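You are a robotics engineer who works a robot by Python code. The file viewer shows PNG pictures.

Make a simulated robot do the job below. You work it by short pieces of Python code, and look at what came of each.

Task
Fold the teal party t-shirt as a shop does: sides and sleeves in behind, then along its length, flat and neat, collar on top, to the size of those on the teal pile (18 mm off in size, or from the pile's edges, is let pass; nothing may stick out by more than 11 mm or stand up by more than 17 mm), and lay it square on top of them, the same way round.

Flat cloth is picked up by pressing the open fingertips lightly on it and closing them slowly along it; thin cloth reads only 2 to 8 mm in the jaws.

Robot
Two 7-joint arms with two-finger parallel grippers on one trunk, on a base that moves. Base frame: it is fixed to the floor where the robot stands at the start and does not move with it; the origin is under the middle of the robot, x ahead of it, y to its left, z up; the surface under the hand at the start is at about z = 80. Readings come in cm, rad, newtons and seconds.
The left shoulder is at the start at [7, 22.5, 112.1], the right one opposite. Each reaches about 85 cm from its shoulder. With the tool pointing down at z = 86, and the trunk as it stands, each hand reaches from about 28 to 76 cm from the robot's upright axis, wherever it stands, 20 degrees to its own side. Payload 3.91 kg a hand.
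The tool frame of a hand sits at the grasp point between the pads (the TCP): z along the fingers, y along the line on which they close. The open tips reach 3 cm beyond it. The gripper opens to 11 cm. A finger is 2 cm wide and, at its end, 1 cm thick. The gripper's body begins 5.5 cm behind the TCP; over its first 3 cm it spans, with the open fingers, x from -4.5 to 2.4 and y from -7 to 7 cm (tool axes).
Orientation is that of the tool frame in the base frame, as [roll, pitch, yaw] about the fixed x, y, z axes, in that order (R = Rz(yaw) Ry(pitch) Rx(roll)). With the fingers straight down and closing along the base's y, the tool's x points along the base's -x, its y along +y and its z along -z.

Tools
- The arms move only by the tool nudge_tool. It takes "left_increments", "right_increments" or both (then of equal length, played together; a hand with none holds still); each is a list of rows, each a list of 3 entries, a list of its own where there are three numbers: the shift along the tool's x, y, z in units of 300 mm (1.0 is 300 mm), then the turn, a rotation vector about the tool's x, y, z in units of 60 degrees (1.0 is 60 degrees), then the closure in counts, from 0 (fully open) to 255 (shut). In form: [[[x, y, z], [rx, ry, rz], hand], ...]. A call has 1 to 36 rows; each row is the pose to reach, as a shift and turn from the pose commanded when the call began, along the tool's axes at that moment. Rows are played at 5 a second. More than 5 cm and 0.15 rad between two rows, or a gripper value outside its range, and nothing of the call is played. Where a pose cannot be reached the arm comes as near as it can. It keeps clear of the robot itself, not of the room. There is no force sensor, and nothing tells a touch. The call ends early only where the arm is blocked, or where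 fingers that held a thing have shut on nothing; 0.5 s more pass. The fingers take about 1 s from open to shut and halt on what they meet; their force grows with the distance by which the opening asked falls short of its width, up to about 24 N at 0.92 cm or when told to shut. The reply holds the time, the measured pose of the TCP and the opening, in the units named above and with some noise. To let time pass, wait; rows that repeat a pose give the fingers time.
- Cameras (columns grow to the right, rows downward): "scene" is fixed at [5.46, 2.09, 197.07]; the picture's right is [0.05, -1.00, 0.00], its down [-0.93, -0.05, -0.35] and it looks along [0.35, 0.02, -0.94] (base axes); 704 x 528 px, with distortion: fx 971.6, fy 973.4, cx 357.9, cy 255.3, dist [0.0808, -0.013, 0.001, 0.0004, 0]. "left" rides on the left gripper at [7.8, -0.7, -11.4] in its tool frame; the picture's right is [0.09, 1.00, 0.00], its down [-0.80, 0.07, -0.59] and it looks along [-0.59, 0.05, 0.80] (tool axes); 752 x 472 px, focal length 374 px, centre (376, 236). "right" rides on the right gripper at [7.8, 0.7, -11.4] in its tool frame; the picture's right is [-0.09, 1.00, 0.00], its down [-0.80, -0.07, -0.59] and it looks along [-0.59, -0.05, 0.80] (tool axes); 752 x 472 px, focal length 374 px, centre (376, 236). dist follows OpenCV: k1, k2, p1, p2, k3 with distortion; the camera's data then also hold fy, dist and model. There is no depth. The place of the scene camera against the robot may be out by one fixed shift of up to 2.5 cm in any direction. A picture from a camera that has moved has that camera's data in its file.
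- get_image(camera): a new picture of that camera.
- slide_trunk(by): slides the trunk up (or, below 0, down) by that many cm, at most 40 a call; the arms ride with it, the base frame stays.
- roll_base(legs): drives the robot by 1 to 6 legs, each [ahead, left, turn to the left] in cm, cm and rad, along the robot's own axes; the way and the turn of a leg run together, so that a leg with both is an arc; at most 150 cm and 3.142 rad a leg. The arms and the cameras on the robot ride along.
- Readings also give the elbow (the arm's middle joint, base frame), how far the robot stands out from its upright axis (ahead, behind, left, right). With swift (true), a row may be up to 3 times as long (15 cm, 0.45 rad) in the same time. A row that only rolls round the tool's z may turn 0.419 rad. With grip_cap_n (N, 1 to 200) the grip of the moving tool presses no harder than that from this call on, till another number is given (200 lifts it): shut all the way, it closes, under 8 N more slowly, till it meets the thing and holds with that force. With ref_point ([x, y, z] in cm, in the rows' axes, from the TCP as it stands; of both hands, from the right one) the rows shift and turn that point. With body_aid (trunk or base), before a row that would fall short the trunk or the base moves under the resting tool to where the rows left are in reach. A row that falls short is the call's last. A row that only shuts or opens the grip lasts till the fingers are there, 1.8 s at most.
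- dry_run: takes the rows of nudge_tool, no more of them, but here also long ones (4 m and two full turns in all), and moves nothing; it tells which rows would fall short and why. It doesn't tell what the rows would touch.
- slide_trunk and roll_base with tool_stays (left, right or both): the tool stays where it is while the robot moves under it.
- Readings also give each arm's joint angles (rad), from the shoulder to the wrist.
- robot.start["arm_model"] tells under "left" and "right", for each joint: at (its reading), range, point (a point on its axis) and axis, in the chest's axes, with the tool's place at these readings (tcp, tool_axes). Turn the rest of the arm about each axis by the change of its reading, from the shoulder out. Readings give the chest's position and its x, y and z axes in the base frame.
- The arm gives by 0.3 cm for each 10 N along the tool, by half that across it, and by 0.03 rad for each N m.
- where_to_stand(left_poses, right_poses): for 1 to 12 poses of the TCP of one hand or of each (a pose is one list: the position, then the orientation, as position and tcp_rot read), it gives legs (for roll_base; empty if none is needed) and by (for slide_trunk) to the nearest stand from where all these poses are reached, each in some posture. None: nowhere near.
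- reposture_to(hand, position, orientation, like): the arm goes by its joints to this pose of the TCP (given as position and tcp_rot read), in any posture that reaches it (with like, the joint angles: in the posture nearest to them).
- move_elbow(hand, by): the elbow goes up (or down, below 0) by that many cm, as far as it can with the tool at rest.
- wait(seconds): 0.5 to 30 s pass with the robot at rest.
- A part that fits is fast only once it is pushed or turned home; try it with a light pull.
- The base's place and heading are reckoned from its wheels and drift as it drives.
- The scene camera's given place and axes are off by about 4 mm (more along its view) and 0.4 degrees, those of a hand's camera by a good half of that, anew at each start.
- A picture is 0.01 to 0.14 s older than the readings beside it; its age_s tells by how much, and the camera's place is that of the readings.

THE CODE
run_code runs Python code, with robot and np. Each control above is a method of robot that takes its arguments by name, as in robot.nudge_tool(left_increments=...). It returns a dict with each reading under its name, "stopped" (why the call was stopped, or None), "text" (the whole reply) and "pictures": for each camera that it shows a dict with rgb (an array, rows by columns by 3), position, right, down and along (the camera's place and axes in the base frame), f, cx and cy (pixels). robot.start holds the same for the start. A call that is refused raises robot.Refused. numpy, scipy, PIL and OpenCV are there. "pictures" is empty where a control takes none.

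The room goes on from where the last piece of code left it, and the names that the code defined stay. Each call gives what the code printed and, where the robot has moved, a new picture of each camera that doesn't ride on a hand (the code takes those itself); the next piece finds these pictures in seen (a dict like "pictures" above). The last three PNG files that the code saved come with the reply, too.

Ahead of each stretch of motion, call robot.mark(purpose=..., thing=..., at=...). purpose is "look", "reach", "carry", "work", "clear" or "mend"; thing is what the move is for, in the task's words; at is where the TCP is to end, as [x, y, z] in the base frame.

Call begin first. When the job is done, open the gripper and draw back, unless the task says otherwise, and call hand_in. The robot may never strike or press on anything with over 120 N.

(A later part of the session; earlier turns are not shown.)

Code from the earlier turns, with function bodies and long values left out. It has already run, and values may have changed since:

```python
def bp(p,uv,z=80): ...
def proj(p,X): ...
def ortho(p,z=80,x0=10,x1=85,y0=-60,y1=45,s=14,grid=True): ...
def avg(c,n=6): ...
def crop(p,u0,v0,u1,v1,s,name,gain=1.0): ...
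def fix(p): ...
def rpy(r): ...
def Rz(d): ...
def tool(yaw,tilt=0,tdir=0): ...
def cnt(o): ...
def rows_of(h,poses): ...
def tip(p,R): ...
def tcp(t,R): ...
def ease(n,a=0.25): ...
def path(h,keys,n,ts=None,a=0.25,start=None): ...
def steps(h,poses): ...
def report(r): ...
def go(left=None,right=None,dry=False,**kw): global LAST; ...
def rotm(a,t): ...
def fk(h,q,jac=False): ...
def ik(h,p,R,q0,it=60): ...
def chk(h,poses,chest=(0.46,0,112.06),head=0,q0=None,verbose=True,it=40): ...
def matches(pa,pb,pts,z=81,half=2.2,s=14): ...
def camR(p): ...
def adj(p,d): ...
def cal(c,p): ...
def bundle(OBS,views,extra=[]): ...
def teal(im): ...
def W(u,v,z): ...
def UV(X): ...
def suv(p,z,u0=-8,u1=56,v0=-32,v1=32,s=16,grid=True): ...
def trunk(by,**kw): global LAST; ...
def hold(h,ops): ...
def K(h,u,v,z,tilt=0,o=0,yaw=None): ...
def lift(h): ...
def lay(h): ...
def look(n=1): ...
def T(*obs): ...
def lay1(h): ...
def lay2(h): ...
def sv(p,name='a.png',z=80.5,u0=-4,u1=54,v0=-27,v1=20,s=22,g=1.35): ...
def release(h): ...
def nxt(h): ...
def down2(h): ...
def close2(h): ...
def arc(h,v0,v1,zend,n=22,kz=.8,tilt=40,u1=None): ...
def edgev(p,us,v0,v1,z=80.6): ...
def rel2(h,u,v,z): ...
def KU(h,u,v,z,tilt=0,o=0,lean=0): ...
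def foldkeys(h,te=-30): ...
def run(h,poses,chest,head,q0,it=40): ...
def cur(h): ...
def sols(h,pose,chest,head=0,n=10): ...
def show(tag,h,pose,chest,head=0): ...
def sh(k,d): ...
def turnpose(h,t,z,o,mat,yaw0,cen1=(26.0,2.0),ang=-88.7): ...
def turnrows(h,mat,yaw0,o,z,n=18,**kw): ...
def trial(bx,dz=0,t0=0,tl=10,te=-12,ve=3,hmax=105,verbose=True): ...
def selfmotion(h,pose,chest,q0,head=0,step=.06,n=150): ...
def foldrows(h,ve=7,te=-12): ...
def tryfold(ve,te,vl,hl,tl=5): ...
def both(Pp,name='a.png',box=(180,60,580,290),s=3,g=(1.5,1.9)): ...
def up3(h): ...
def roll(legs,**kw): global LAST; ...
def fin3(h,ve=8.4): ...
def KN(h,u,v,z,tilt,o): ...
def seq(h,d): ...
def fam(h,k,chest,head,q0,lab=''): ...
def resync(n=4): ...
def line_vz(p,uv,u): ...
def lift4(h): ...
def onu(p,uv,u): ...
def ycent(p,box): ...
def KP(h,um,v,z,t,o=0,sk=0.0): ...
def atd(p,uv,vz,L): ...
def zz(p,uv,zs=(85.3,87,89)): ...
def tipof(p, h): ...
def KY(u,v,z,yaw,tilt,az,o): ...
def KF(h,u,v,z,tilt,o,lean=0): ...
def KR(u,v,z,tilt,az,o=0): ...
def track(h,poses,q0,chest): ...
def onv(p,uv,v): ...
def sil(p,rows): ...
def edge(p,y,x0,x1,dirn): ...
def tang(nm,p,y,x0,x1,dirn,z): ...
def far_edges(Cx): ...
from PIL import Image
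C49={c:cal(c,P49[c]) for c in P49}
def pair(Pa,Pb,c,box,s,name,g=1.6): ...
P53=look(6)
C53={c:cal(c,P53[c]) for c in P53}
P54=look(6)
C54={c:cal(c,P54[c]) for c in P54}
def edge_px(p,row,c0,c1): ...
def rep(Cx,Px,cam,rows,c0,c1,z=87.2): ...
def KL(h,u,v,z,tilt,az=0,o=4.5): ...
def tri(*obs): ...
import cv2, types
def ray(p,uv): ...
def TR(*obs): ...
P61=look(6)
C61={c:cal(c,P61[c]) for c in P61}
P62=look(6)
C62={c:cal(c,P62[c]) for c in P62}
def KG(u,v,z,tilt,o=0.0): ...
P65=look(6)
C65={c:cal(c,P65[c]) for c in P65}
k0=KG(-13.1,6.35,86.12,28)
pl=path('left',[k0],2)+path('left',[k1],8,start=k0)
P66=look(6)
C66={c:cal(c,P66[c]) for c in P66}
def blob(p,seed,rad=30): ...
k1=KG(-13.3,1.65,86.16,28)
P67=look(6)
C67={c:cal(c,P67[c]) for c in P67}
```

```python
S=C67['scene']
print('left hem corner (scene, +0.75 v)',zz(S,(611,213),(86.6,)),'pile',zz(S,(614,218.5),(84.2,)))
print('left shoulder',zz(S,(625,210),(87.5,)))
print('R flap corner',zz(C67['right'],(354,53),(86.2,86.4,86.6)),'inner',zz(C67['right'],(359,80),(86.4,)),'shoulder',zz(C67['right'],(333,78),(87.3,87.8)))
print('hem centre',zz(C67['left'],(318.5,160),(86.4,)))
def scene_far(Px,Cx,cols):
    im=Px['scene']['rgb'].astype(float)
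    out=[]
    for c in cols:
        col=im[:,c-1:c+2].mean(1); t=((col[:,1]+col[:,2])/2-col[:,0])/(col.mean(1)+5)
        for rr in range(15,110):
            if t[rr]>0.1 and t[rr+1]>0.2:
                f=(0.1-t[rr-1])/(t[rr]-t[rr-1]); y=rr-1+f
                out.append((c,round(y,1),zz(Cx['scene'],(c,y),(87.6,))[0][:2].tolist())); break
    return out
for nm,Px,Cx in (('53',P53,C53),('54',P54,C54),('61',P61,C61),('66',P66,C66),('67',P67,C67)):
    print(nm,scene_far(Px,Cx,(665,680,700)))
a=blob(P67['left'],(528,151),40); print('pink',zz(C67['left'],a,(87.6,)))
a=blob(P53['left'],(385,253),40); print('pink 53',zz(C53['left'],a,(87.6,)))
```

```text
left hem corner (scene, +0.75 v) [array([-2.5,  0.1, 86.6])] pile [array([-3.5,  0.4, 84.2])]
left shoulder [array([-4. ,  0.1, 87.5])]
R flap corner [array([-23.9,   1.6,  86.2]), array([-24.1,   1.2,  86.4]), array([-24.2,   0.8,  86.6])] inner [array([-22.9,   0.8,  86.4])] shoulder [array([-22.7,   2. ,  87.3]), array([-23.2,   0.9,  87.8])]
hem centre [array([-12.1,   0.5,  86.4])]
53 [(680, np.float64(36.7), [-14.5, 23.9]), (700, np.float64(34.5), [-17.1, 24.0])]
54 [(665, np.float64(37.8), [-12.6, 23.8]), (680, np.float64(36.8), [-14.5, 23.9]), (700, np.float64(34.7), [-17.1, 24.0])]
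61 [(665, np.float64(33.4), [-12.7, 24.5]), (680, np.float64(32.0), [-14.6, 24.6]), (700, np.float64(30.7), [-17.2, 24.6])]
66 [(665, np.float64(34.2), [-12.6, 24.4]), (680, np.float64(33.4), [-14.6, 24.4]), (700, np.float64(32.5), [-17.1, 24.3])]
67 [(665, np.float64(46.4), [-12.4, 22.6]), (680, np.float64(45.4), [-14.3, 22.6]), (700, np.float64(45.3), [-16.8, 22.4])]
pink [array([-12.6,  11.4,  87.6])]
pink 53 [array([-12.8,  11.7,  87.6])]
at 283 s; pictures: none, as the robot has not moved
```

```python
robot.mark(purpose="clear",thing="teal party t-shirt (let go of the collar)",at=[float(x) for x in KF('left',-13.2,2.6,91.5,10,4.5)[0]])
def kf(u,v,z,t,o):
    k=KF('left',u,v,z,t,max(o,0.34)); return (k[0],k[1],o)
pl=[kf(-13.3,2.95,87.25,25,0),kf(-13.3,2.8,87.4,20,0),kf(-13.25,2.65,87.35,15,0),kf(-13.25,2.6,87.25,10,0),
    kf(-13.25,2.6,87.25,6,1.3),kf(-13.25,2.6,87.25,4,2.2),kf(-13.25,2.6,87.25,3,3.2),kf(-13.25,2.6,87.25,3,4.2),kf(-13.25,2.6,87.3,3,5.0),kf(-13.25,2.6,87.4,3,5.0),
    kf(-13.25,2.6,88.2,4,5.0),kf(-13.2,2.8,89.6,6,5.0),kf(-13.1,3.2,90.8,8,5.0),kf(-13.0,3.5,91.3,9,5.0)]
r=go(pl,None,dry=True)
r=go(pl,None)
P68=look(6); C68={c:cal(c,P68[c]) for c in P68}
crop(P68['scene'],575,20,704,250,5,'/tmp/a.png',1.5)
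crop(P68['right'],220,0,440,290,4,'/tmp/b.png',2.0)
Image.fromarray(np.vstack([np.clip(P68[c]['rgb'],0,255).astype(np.uint8) for c in ('left','right')])).save('/tmp/c.png')
```

```text
left max step [1.31 0.09]
every row is in reach
t 286.0 stopped None
left [ 55.58 -37.29  93.84] err [-0.08  0.   -0.03] rot err [ 0.39  0.12 -0.09] open 5.02 q [1.623, -0.119, -1.88, 1.442, -1.285, -0.065, 1.662] elbow [48.7, -10.6, 128.6]
right [ 48.01 -46.71  90.05] err [-0.04  0.04  0.14] rot err [ 0.24 -0.02 -0.24] open 4.39 q [-0.909, 0.131, 0.042, 2.311, -0.218, -0.33, -1.484] elbow [-3.0, -54.3, 107.8]
[]
at 286 s; pictures: scene, a.png, b.png, c.png
```

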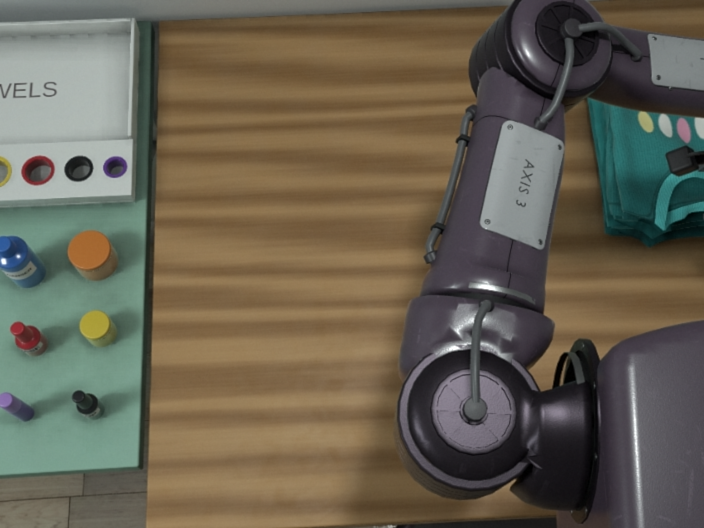

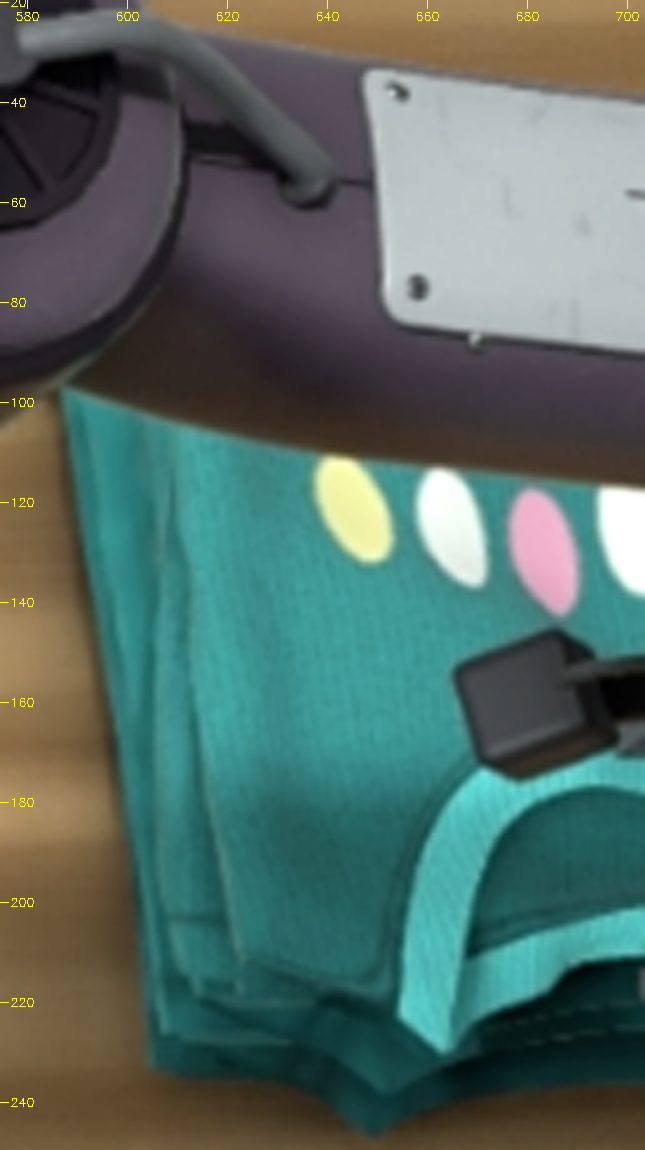

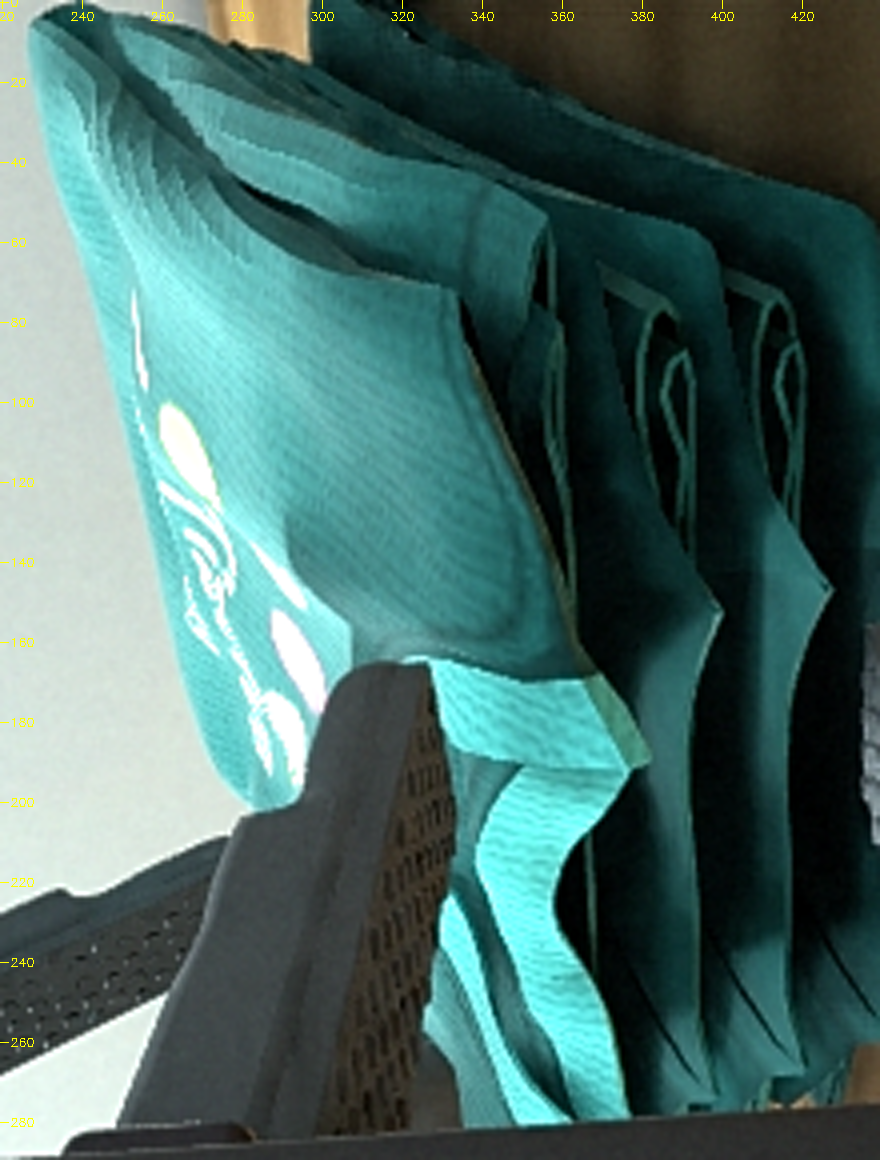

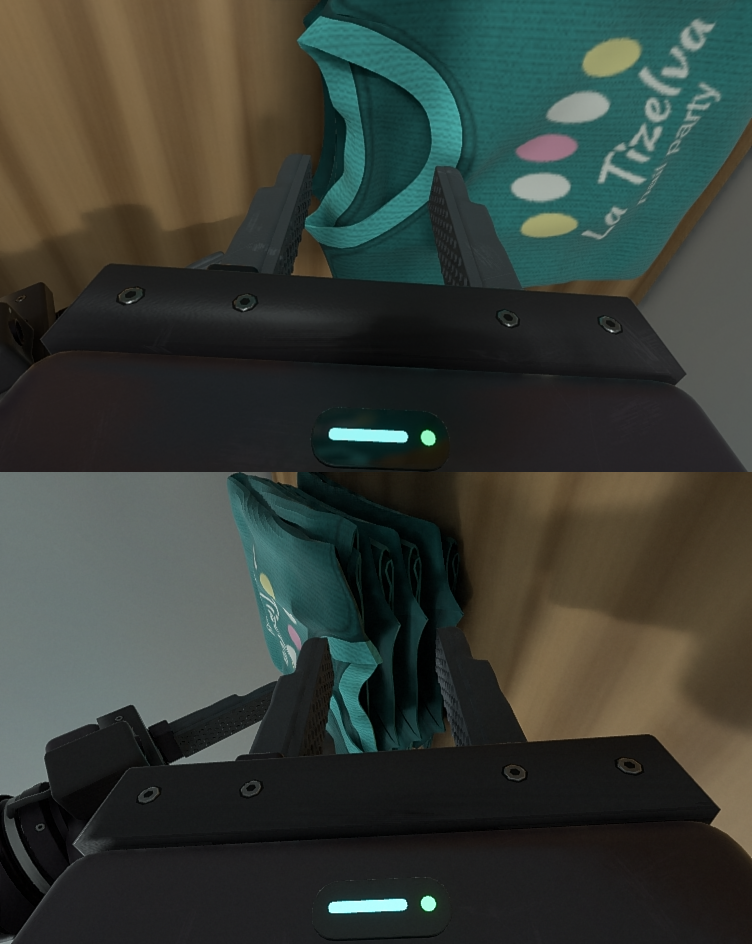

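```python
L=C68['left'];R_=C68['right'];S=C68['scene']
print('right tip',TR((L,(306,228)),(R_,(378,192))))
print('left tip',zz(L,(298,43),(86.5,87,87.5)),zz(S,(663,230),(86.5,87,87.5)))
print('left shoulder',zz(S,(623,212),(87.3,87.8)),'hem corner',zz(S,(610,213),(86.6,)),'hem side',zz(S,(606,190),(86.6,)),zz(S,(606,160),(86.6,)))
print('R flap corner',zz(R_,(356,53),(86.2,86.4,86.6)),'shoulder',zz(R_,(334,73),(87.3,87.8)))
for nm,sl,sr in (('pink',(549,148),(293,165)),('yellowR',(548,225),(266,113))):
    a=blob(P68['left'],sl,40); b=blob(P68['right'],sr,20); print(nm,a.round(1),b.round(1),TR((L,a),(R_,b)))
crop(P68['left'],280,0,752,300,3,'/tmp/a.png',1.5)
crop(P68['scene'],590,150,704,250,9,'/tmp/b.png',1.9)
```

```text
right tip (array([-17.81,  -2.07,  87.11]), array([0.14, 0.14]))
left tip [array([-8.4, -2.1, 86.5]), array([-8.4, -2.1, 87. ]), array([-8.3, -2.1, 87.5])] [array([-8.5, -2.4, 86.5]), array([-8.3, -2.6, 87. ]), array([-8.1, -2.8, 87.5])]
left shoulder [array([-3.8, -0.1, 87.3]), array([-3.6, -0.3, 87.8])] hem corner [array([-2.4,  0.1, 86.6])] hem side [array([-2.3,  3.2, 86.6])] [array([-2.9,  7.3, 86.6])]
R flap corner [array([-24. ,   1.3,  86.2]), array([-24.1,   0.9,  86.4]), array([-24.3,   0.6,  86.6])] shoulder [array([-23.1,   1.9,  87.3]), array([-23.5,   0.7,  87.8])]
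pink [546.9 147.9] [300.2 170.5] (array([-12.27,  10.52,  87.84]), array([0.31, 0.31]))
yellowR [548.2 224.9] [266.7 115.7] (array([-16.82,  11.99,  88.99]), array([0.06, 0.06]))
at 286 s; pictures: a.png, b.png
```

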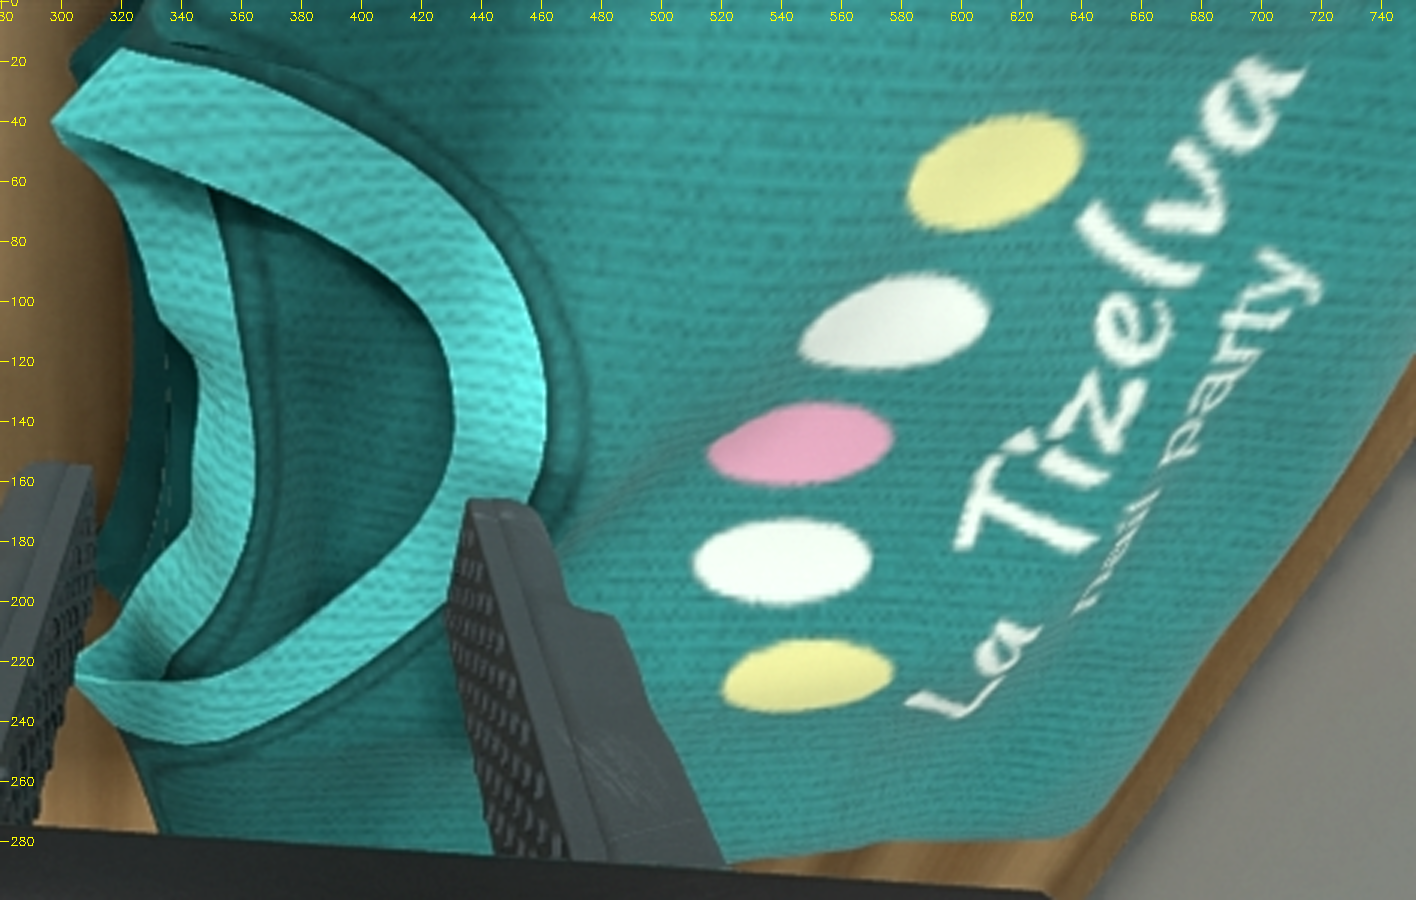

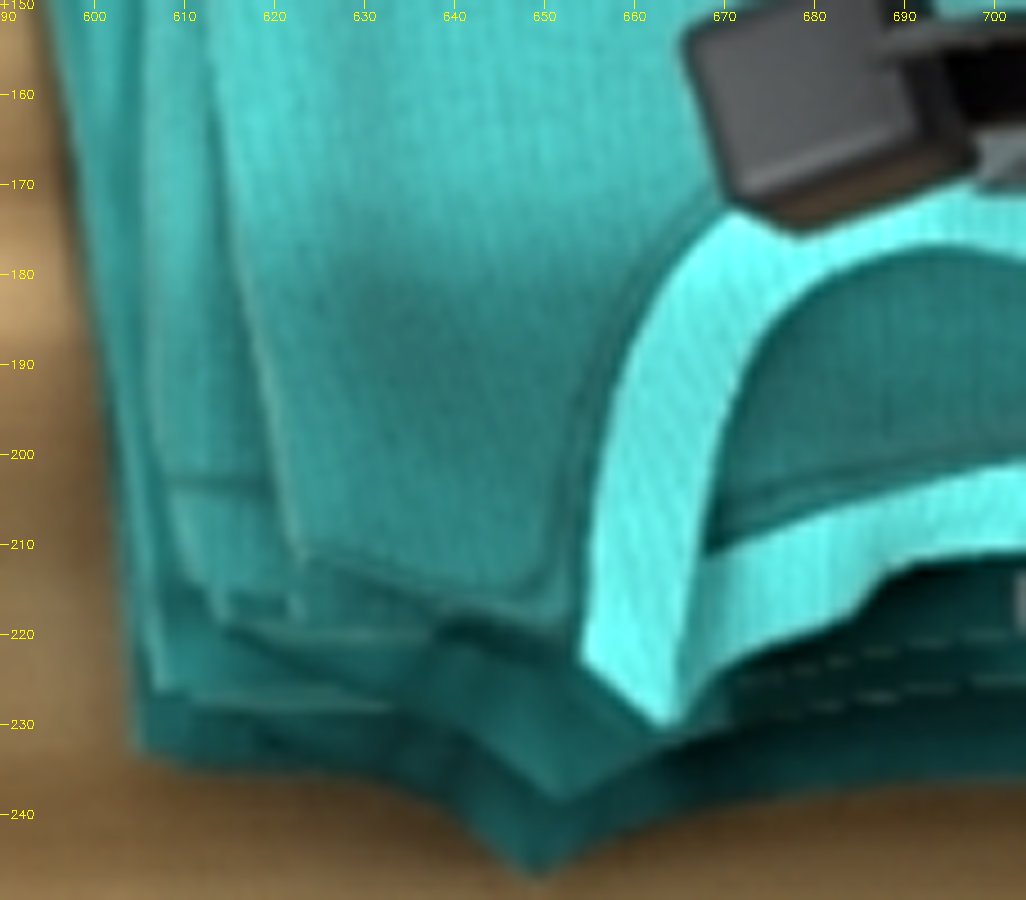

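```python
kl=[KL('left',-9.0,1.6,91.0,17),KL('left',-5.9,3.0,89.8,28)]
kr=[KL('right',-21.3,-5.0,88.6,54,7),KL('right',-20.9,0.0,90.4,44,3),KL('right',-20.6,3.4,89.8,38)]
pl=path('left',kl,10); pr=path('right',kr,10)
for h,pp in (('left',pl),('right',pr)):
    for p_ in pp:
        pts=[p_[0]+p_[1].apply([sx,s*(p_[2]/2+1),3]) for s in (-1,1) for sx in (-1,1)]
        lo=min(pts,key=lambda x:x[2]); print(h,np.round(UV(lo),2),round(lo[2],2))
r=go(pl,pr,dry=True)
```

```text
left [[-13.64  -2.01]] 90.46
left [[-12.78  -1.03]] 90.68
left [[-11.63   0.24]] 90.9
left [[-10.57   1.23]] 91.01
left [[-9.65  1.75]] 90.96
left [[-8.81  2.13]] 90.8
left [[-8.05  2.46]] 90.56
left [[-7.41  2.76]] 90.23
left [[-7.03  2.93]] 89.94
left [[-6.9  3. ]] 89.8
right [[-22.46  -6.64]] 86.07
right [[-22.41  -6.09]] 87.15
right [[-22.32  -5.15]] 88.38
right [[-22.21  -3.99]] 89.16
right [[-22.1   -2.59]] 89.82
right [[-21.99  -1.08]] 90.28
right [[-21.87   0.42]] 90.4
right [[-21.73   1.91]] 90.22
right [[-21.64   2.96]] 89.95
right [[-19.6   3.4]] 89.8
left max step [1.6  0.04]
right max step [1.82 0.05]
every row is in reach
at 286 s; pictures: scene
```

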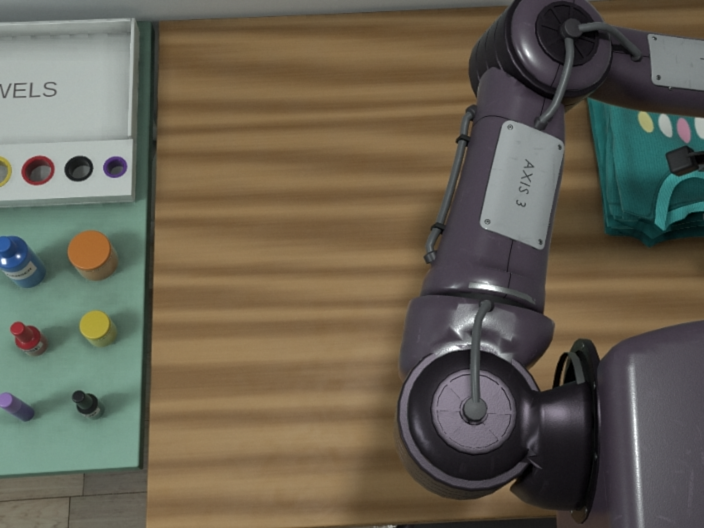

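```python
robot.mark(purpose="reach",thing="teal party t-shirt (shoulders, to smooth them outward)",at=[float(x) for x in kl[-1][0]])
r=go(pl,pr)
P69=look(6); C69={c:cal(c,P69[c]) for c in P69}
crop(P69['left'],150,50,580,290,3,'/tmp/a.png',1.6)
crop(P69['right'],200,50,660,290,3,'/tmp/b.png',1.9)
crop(P69['scene'],575,20,704,250,5,'/tmp/c.png',1.5)
```

```text
t 288.3 stopped None
left [ 58.79 -29.8   94.  ] err [-0.05  0.04  0.03] rot err [ 0.62  0.18 -0.03] open 4.42 q [1.719, 0.033, -2.023, 1.74, -1.225, -0.403, 1.806] elbow [49.0, -5.9, 131.0]
right [ 59.91 -44.45  94.35] err [-0.05  0.05  0.19] rot err [ 0.53 -0.14  0.06] open 4.39 q [-0.222, 0.127, -0.171, 2.196, -0.044, -1.286, -1.395] elbow [14.7, -53.7, 97.9]
[]
at 288 s; pictures: scene, a.png, b.png, c.png
```

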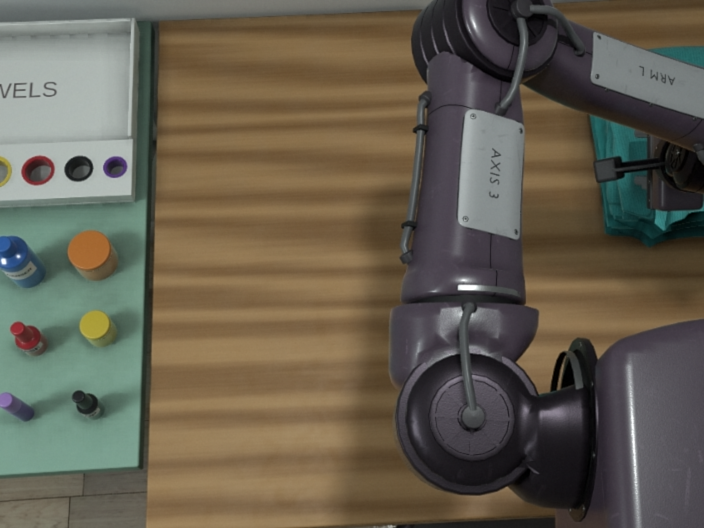

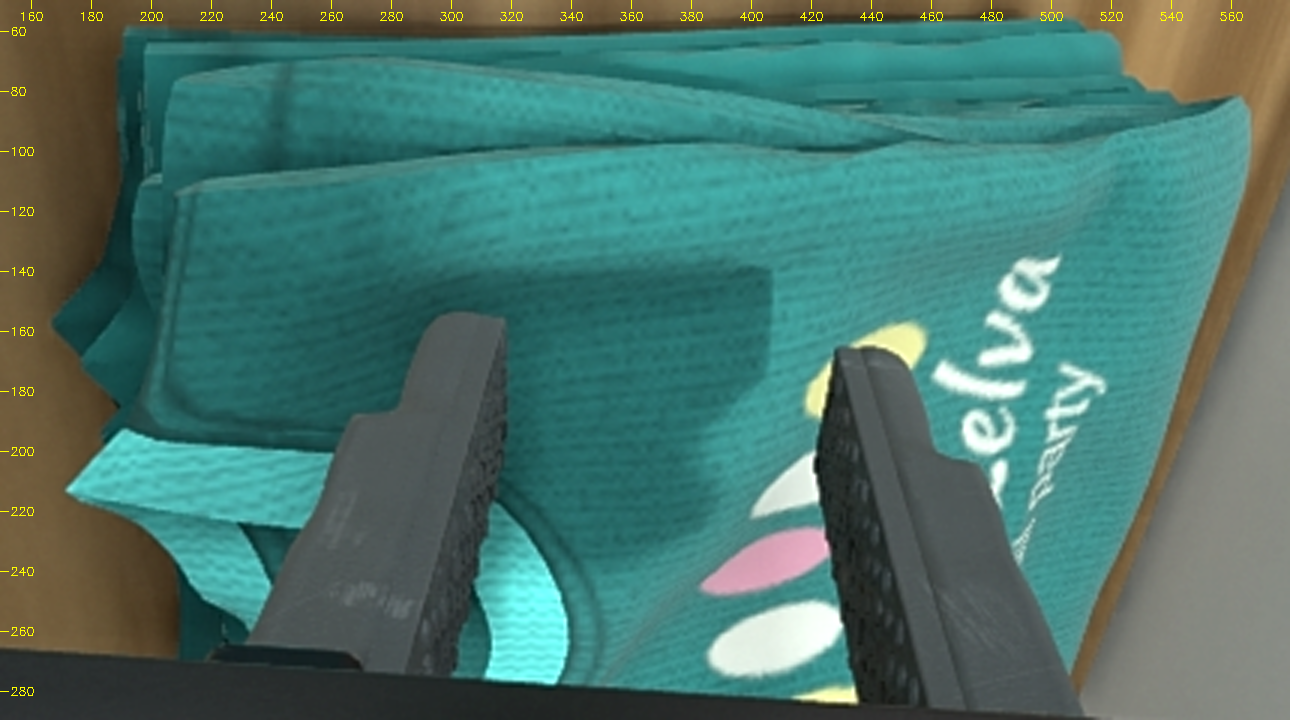

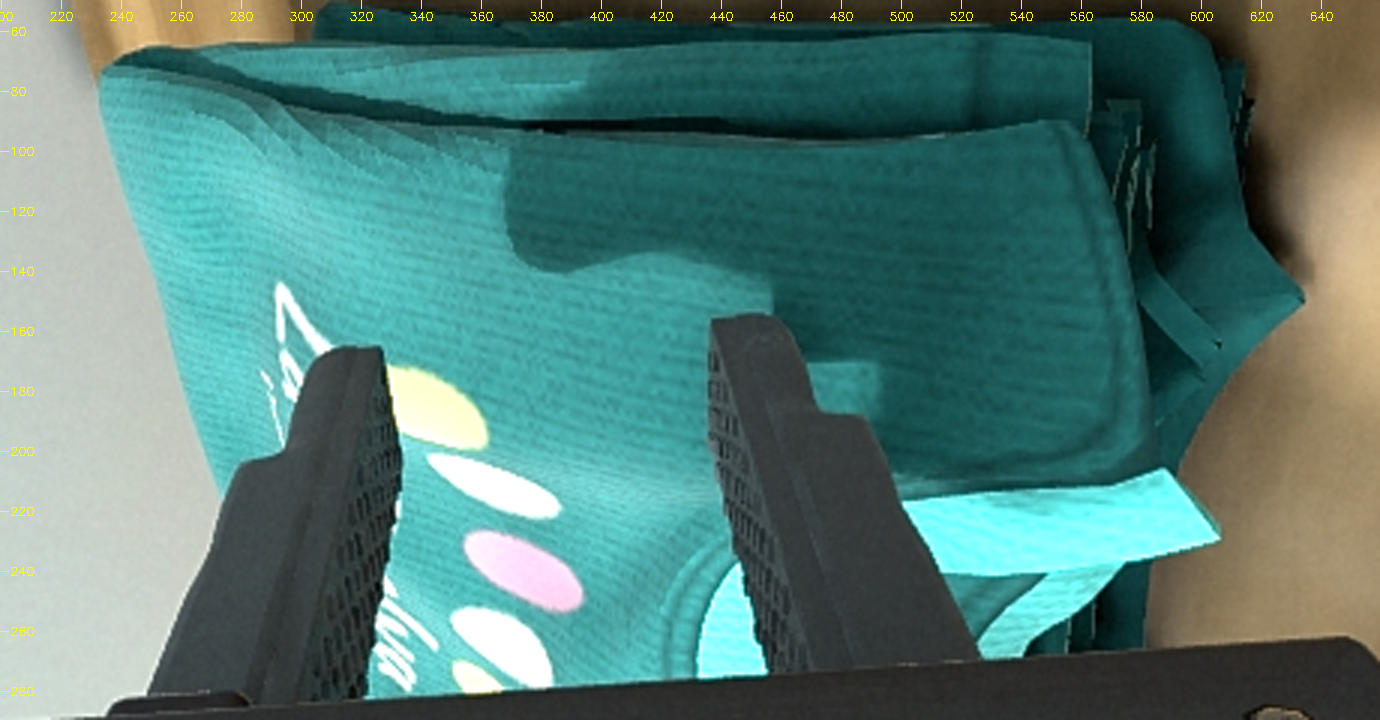

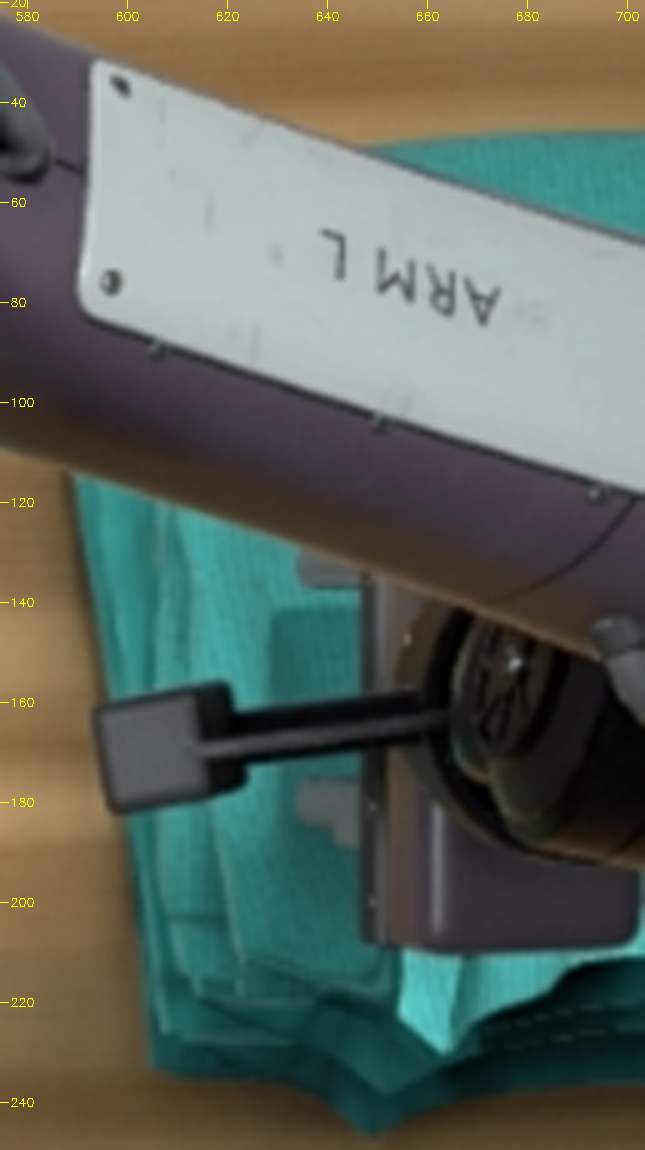

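```python
L=C69['left'];R_=C69['right']
print('L lower',[zz(L,uv,(86.5,))[0].tolist() for uv in [(208,77),(245,70),(280,69),(330,73),(380,80),(430,90),(480,86),(520,85)]])
print('L upper',[zz(L,uv,(87.4,))[0].tolist() for uv in [(209,113),(260,105),(330,98),(380,97),(430,101),(480,98),(520,94),(562,82)]])
print('R lower',[zz(R_,uv,(86.4,))[0].tolist() for uv in [(563,64),(525,60),(470,62),(420,65),(360,65),(300,64),(270,65),(250,66)]])
print('R upper',[zz(R_,uv,(87.4,))[0].tolist() for uv in [(556,91),(500,96),(450,96),(400,95),(350,92),(300,87),(270,76),(234,74)]])
print('R flap corner',TR((R_,(563,64)),(C68['right'],(356,53))))
print('R shoulder',TR((R_,(556,91)),(C68['right'],(333,72))))
print('R far corner',TR((R_,(234,73)),(C68['right'],(228,5))))
print('L of La',TR((R_,(293,144)),(C68['left'],(582,234)),(C68['right'],(253,72))))
print('a tail',TR((L,(502,135)),(C68['left'],(714,22))))
print('y tail',TR((L,(512,181)),(C68['left'],(716,99))))
a=blob(P69['right'],(374,241),30);b=blob(P68['left'],(549,148),40); print('pink',TR((R_,a),(C68['left'],b)))
a=blob(P69['right'],(364,211),30);b=blob(P68['left'],(541,187),40); print('white R',a,b,TR((R_,a),(C68['left'],b)))
print('left tip',TR((L,(172,213)),(C68['left'],(297,41))),'right tip',TR((R_,(606,229)),(C68['left'],(305,227))))
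print(scene_far(P69,C69,(665,680,700)))
```

```text
L lower [[-2.5, 0.5, 86.5], [-2.3, 1.9, 86.5], [-2.3, 3.4, 86.5], [-2.5, 5.8, 86.5], [-3.0, 8.5, 86.5], [-3.6, 11.7, 86.5], [-3.6, 15.4, 86.5], [-3.6, 18.7, 86.5]]
L upper [[-3.7, 0.2, 87.4], [-3.5, 2.2, 87.4], [-3.4, 5.4, 87.4], [-3.5, 8.1, 87.4], [-3.9, 11.2, 87.4], [-3.9, 14.7, 87.4], [-3.9, 17.9, 87.4], [-3.3, 21.5, 87.4]]
R lower [[-24.1, 1.0, 86.4], [-24.1, 2.5, 86.4], [-23.9, 5.0, 86.4], [-23.6, 7.6, 86.4], [-23.4, 11.6, 86.4], [-23.1, 16.6, 86.4], [-22.9, 19.7, 86.4], [-22.7, 22.1, 86.4]]
R upper [[-23.4, 0.8, 87.4], [-22.9, 3.0, 87.4], [-22.7, 5.4, 87.4], [-22.4, 8.2, 87.4], [-22.2, 11.7, 87.4], [-22.1, 15.8, 87.4], [-22.5, 18.6, 87.4], [-22.3, 22.8, 87.4]]
R flap corner (array([-24.09,   1.05,  86.34]), array([0.02, 0.02]))
R shoulder (array([-23.53,   0.74,  87.84]), array([0.04, 0.04]))
R far corner (array([-22.58,  21.93,  87.89]), array([0.01, 0.01]))
L of La (array([-18.65,  16.14,  88.2 ]), array([0.42, 0.63, 0.24]))
a tail (array([-6.18, 16.82, 87.94]), array([0.04, 0.04]))
y tail (array([-9.39, 18.5 , 88.59]), array([0.14, 0.14]))
pink (array([-12.48,  10.76,  87.91]), array([0.02, 0.02]))
white R [365.13 211.76] [540.51 186.74] (array([-14.75,  11.16,  88.05]), array([0.02, 0.02]))
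left tip (array([-8.32, -2.12, 86.81]), array([0., 0.])) right tip (array([-17.8 ,  -2.1 ,  87.19]), array([0.08, 0.08]))
[(665, np.float64(47.1), [-12.3, 22.4]), (680, np.float64(46.1), [-14.3, 22.5]), (700, np.float64(45.8), [-16.8, 22.3])]
at 288 s; pictures: none, as the robot has not moved
```

```python
from scipy import ndimage as ndi
def gmask(c,o):
    m=np.ones((472,752),np.uint8)
    cv2.fillPoly(m,[np.array([[0,400],[40,335],[105,260],[630,292],[690,372],[752,420],[752,472],[0,472]] if c=='left' else [[0,430],[72,372],[125,292],[655,258],[722,335],[752,380],[752,472],[0,472]])],0)
    return m
def sweep(views,u0=-25,u1=-1,v0=-3,v1=25,s=14,zs=np.arange(86.2,90.01,0.08),win=9):
    us=np.arange(u1,u0,-1/s); vs=np.arange(v1,v0,-1/s); U,V=np.meshgrid(us,vs)
    O=np.array(W(0,0,0)); eu=np.array(W(1,0,0))-O; ev=np.array(W(0,1,0))-O
    base=O+U[...,None]*eu+V[...,None]*ev
    ims=[]
    for p in views:
        im=p['rgb'].astype(np.float32); g=np.log(im.mean(2)+4)
        ok=((im[...,1]-im[...,0])/(im.mean(2)+5)>0.3)|(im.mean(2)>150)
        ok=ndi.binary_closing(ok,iterations=3); ok[283:]=False
        ok=ndi.binary_erosion(ok,iterations=1)
        ims.append((g,ok.astype(np.float32)))
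    sc=np.full((len(zs),)+U.shape,-1,np.float32)
    for i,z in enumerate(zs):
        X=base.copy();X[...,2]=z; ws=[]
        for p,(g,ok) in zip(views,ims):
            D=X-p['position']; a=D@p['along']
            x=(p['cx']+p['f']*(D@p['right'])/a).astype(np.float32); y=(p['cy']+p['f']*(D@p['down'])/a).astype(np.float32)
            w=cv2.remap(g,x,y,cv2.INTER_CUBIC); m=cv2.remap(ok,x,y,cv2.INTER_NEAREST)
            w=cv2.GaussianBlur(w,(0,0),0.8)-cv2.GaussianBlur(w,(0,0),3.5); w=w/np.sqrt(cv2.GaussianBlur(w*w,(0,0),5)+1e-6)
            ws.append((w,m))
        num=0;den=0
        for a_ in range(len(ws)):
            for b_ in range(a_+1,len(ws)):
                m=ws[a_][1]*ws[b_][1]
                num=num+cv2.GaussianBlur(ws[a_][0]*ws[b_][0]*m,(0,0),win); den=den+cv2.GaussianBlur(m,(0,0),win)
        sc[i]=np.where(den>0.4,num/(den+1e-6),-1)
    return us,vs,zs[sc.argmax(0)],sc.max(0)
def showmap(us,vs,Z,Q,thr=0.3,step=2):
    print('   v\\u '+' '.join(f'{u:5.0f}' for u in np.arange(-4,-23.1,-1.5)))
    for v in np.arange(22,-1,-step):
        j=np.argmin(abs(vs-v)); row=[]
        for u in np.arange(-4,-23.1,-1.5):
            i=np.argmin(abs(us-u)); row.append(f'{Z[j,i]:5.1f}' if Q[j,i]>thr else '    .')
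        print(f'{v:6.0f} '+' '.join(row))
hm=sweep([C68['left'],C69['left'],C69['right']]); showmap(*hm,thr=0.25)
print('yellow R tip',TR((C69['right'],(361,196)),(C68['left'],(521,228))))
print('P49 R upper',[zz(C49['right'],uv,(87.4,))[0].tolist() for uv in [(560,119),(500,122),(450,120),(400,118),(350,115),(300,108)]])
print('P49 L upper',[zz(C49['left'],uv,(87.4,))[0].tolist() for uv in [(180,137),(240,134),(300,126),(350,123),(400,124),(450,117)]])
```

```text
v\u    -4    -6    -7    -8   -10   -12   -13   -14   -16   -18   -19   -20   -22
    22     .     .     .     .     .     .     .     .     .     .     .  87.3     .
    20     .     .     .     .     .     .     .     .     .     .     .  88.6     .
    18     .     .  86.3  88.1  88.2  88.0  87.1     .  88.2  88.1  88.0     .     .
    16     .     .  87.9  87.9  87.9  88.1     .     .     .     .     .     .     .
    14     .  89.5  89.5  87.9     .     .     .     .     .     .     .  87.8     .
    12     .     .     .     .  88.3  88.1  87.8  87.8  88.4     .  88.7  87.6     .
    10     .     .     .     .     .  88.1  87.8  87.8     .     .     .     .     .
     8     .     .     .  88.9  88.9     .     .     .  87.9     .     .     .     .
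     6     .     .     .  88.4  88.6  88.8  88.1  86.2     .     .     .  88.7     .
     4     .     .     .     .  88.0  88.0  87.3     .     .     .  87.4     .     .
     2     .     .     .     .     .     .     .     .     .  88.4     .     .     .
     0     .     .  87.9  87.8  87.6  86.7  86.2  86.8  88.0  88.4     .     .  86.9
yellow R tip (array([-16.84,  10.18,  89.15]), array([0.04, 0.04]))
P49 R upper [[-23.5, 3.3, 87.4], [-23.0, 5.6, 87.4], [-22.8, 7.8, 87.4], [-22.6, 10.5, 87.4], [-22.3, 13.8, 87.4], [-22.2, 17.6, 87.4]]
P49 L upper [[-3.2, 1.8, 87.4], [-3.3, 4.0, 87.4], [-3.2, 6.6, 87.4], [-3.3, 9.0, 87.4], [-3.6, 11.8, 87.4], [-3.5, 14.9, 87.4]]
at 288 s; pictures: none, as the robot has not moved
```

```python
kl=[KL('left',-6.4,6.6,89.6,27),KL('left',-6.6,7.4,87.5,26)]
kr=[KL('right',-20.0,7.4,89.7,35),KL('right',-19.7,8.3,87.4,33)]
pl=path('left',kl,7); pr=path('right',kr,7)
r=go(pl,pr,dry=True)
robot.mark(purpose="work",thing="teal party t-shirt (smooth the top half outward)",at=[float(x) for x in KL('left',-5.8,7.4,87.4,26)[0]])
r=go(pl,pr)
P70=look(6); C70={c:cal(c,P70[c]) for c in P70}
```

```text
left max step [1.19 0.01]
right max step [1.34 0.02]
every row is in reach
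t 290.0 stopped None
left [ 63.32 -30.09  91.66] err [-0.11 -0.01  0.04] rot err [ 0.41 -0.06 -0.04] open 4.42 q [1.66, 0.028, -2.051, 1.543, -1.122, -0.356, 1.618] elbow [49.2, -6.1, 129.1]
right [ 65.05 -43.04  91.89] err [-0.07  0.04  0.2 ] rot err [ 0.55 -0.27  0.05] open 4.37 q [-0.016, 0.077, -0.194, 1.955, -0.063, -1.342, -1.384] elbow [20.8, -52.1, 97.4]
[]
at 290 s; pictures: scene, s.png, h.png
```

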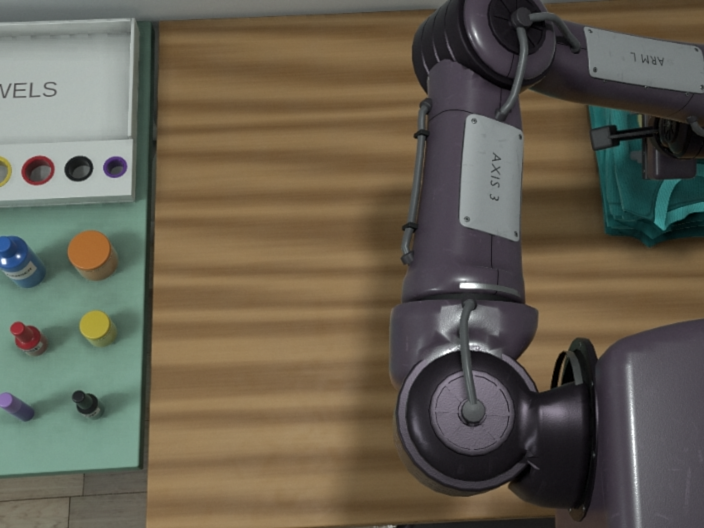

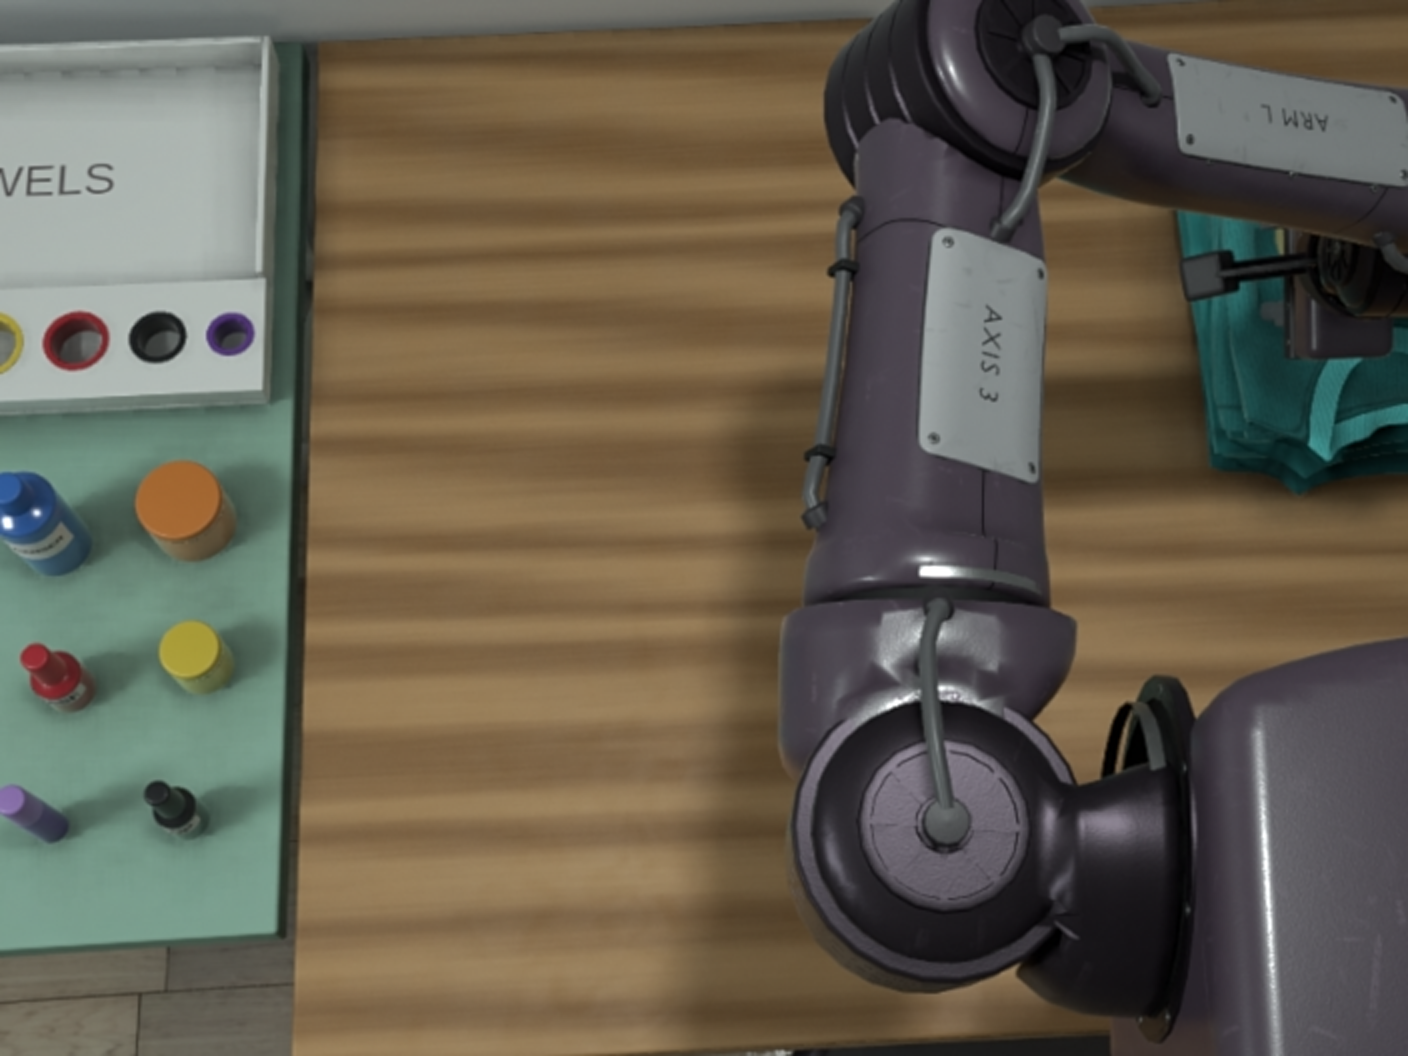

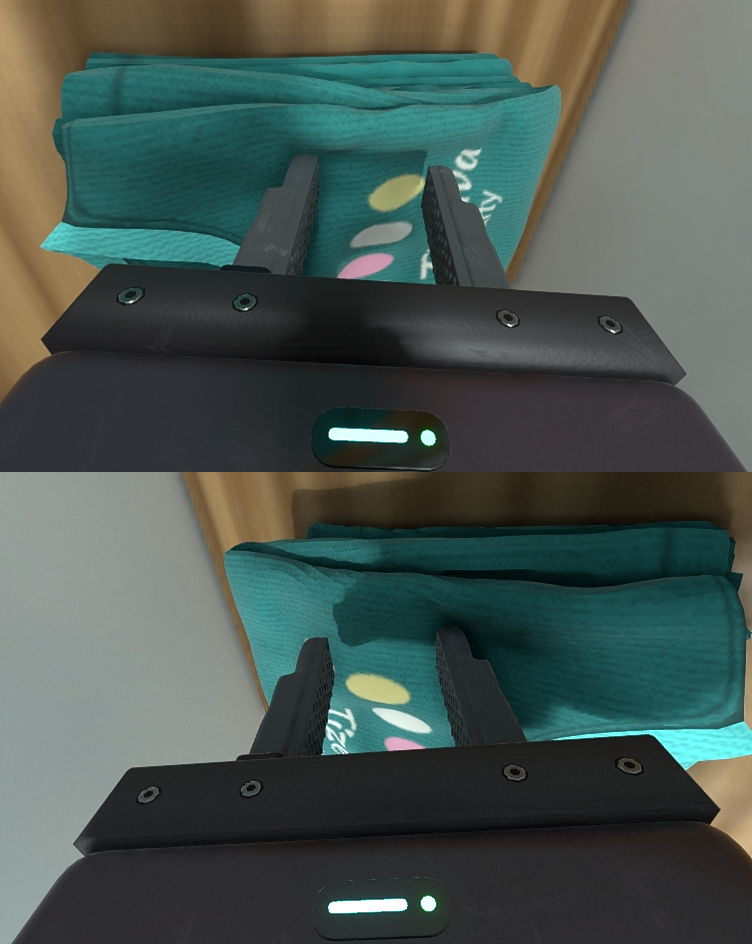

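```python
kl0=KL('left',-6.6,7.45,87.25,26); kl1=KL('left',-5.7,7.5,87.22,26)
kr0=KL('right',-19.7,8.35,87.15,33); kr1=KL('right',-21.1,8.4,87.08,33)
pl=[kl0]+path('left',[kl1],6,start=kl0); pr=[kr0]+path('right',[kr1],6,start=kr0)
r=go(pl,pr)
P71=look(6); C71={c:cal(c,P71[c]) for c in P71}
crop(P71['left'],30,40,590,290,2.5,'/tmp/a.png',1.6) if False else None
pair(P70,P71,'left',(30,40,590,280),2,'/tmp/a.png')
pair(P70,P71,'right',(200,40,752,280),2,'/tmp/b.png',1.9)
crop(P70['scene'],585,100,704,250,6,'/tmp/t1.png',1.6); crop(P71['scene'],585,100,704,250,6,'/tmp/t2.png',1.6)
Image.fromarray(np.hstack([np.array(Image.open(f).convert('RGB')) for f in ('/tmp/t1.png','/tmp/t2.png')])).save('/tmp/c.png')
for f in ['/tmp/a.png','/tmp/b.png','/tmp/c.png']:
    Image.open(f).save(f)
```

```text
t 292.0 stopped None
left [ 63.38 -29.16  91.4 ] err [-0.06  0.02  0.06] rot err [ 0.3  -0.07 -0.04] open 4.42 q [1.658, 0.056, -2.059, 1.564, -1.11, -0.367, 1.607] elbow [49.2, -5.2, 129.1]
right [ 65.31 -44.41  91.57] err [-0.05  0.05  0.2 ] rot err [ 0.41 -0.05 -0.  ] open 4.37 q [-0.023, 0.051, -0.134, 1.946, -0.101, -1.333, -1.412] elbow [20.6, -51.4, 97.4]
[]
at 292 s; pictures: scene, a.png, b.png, c.png
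```

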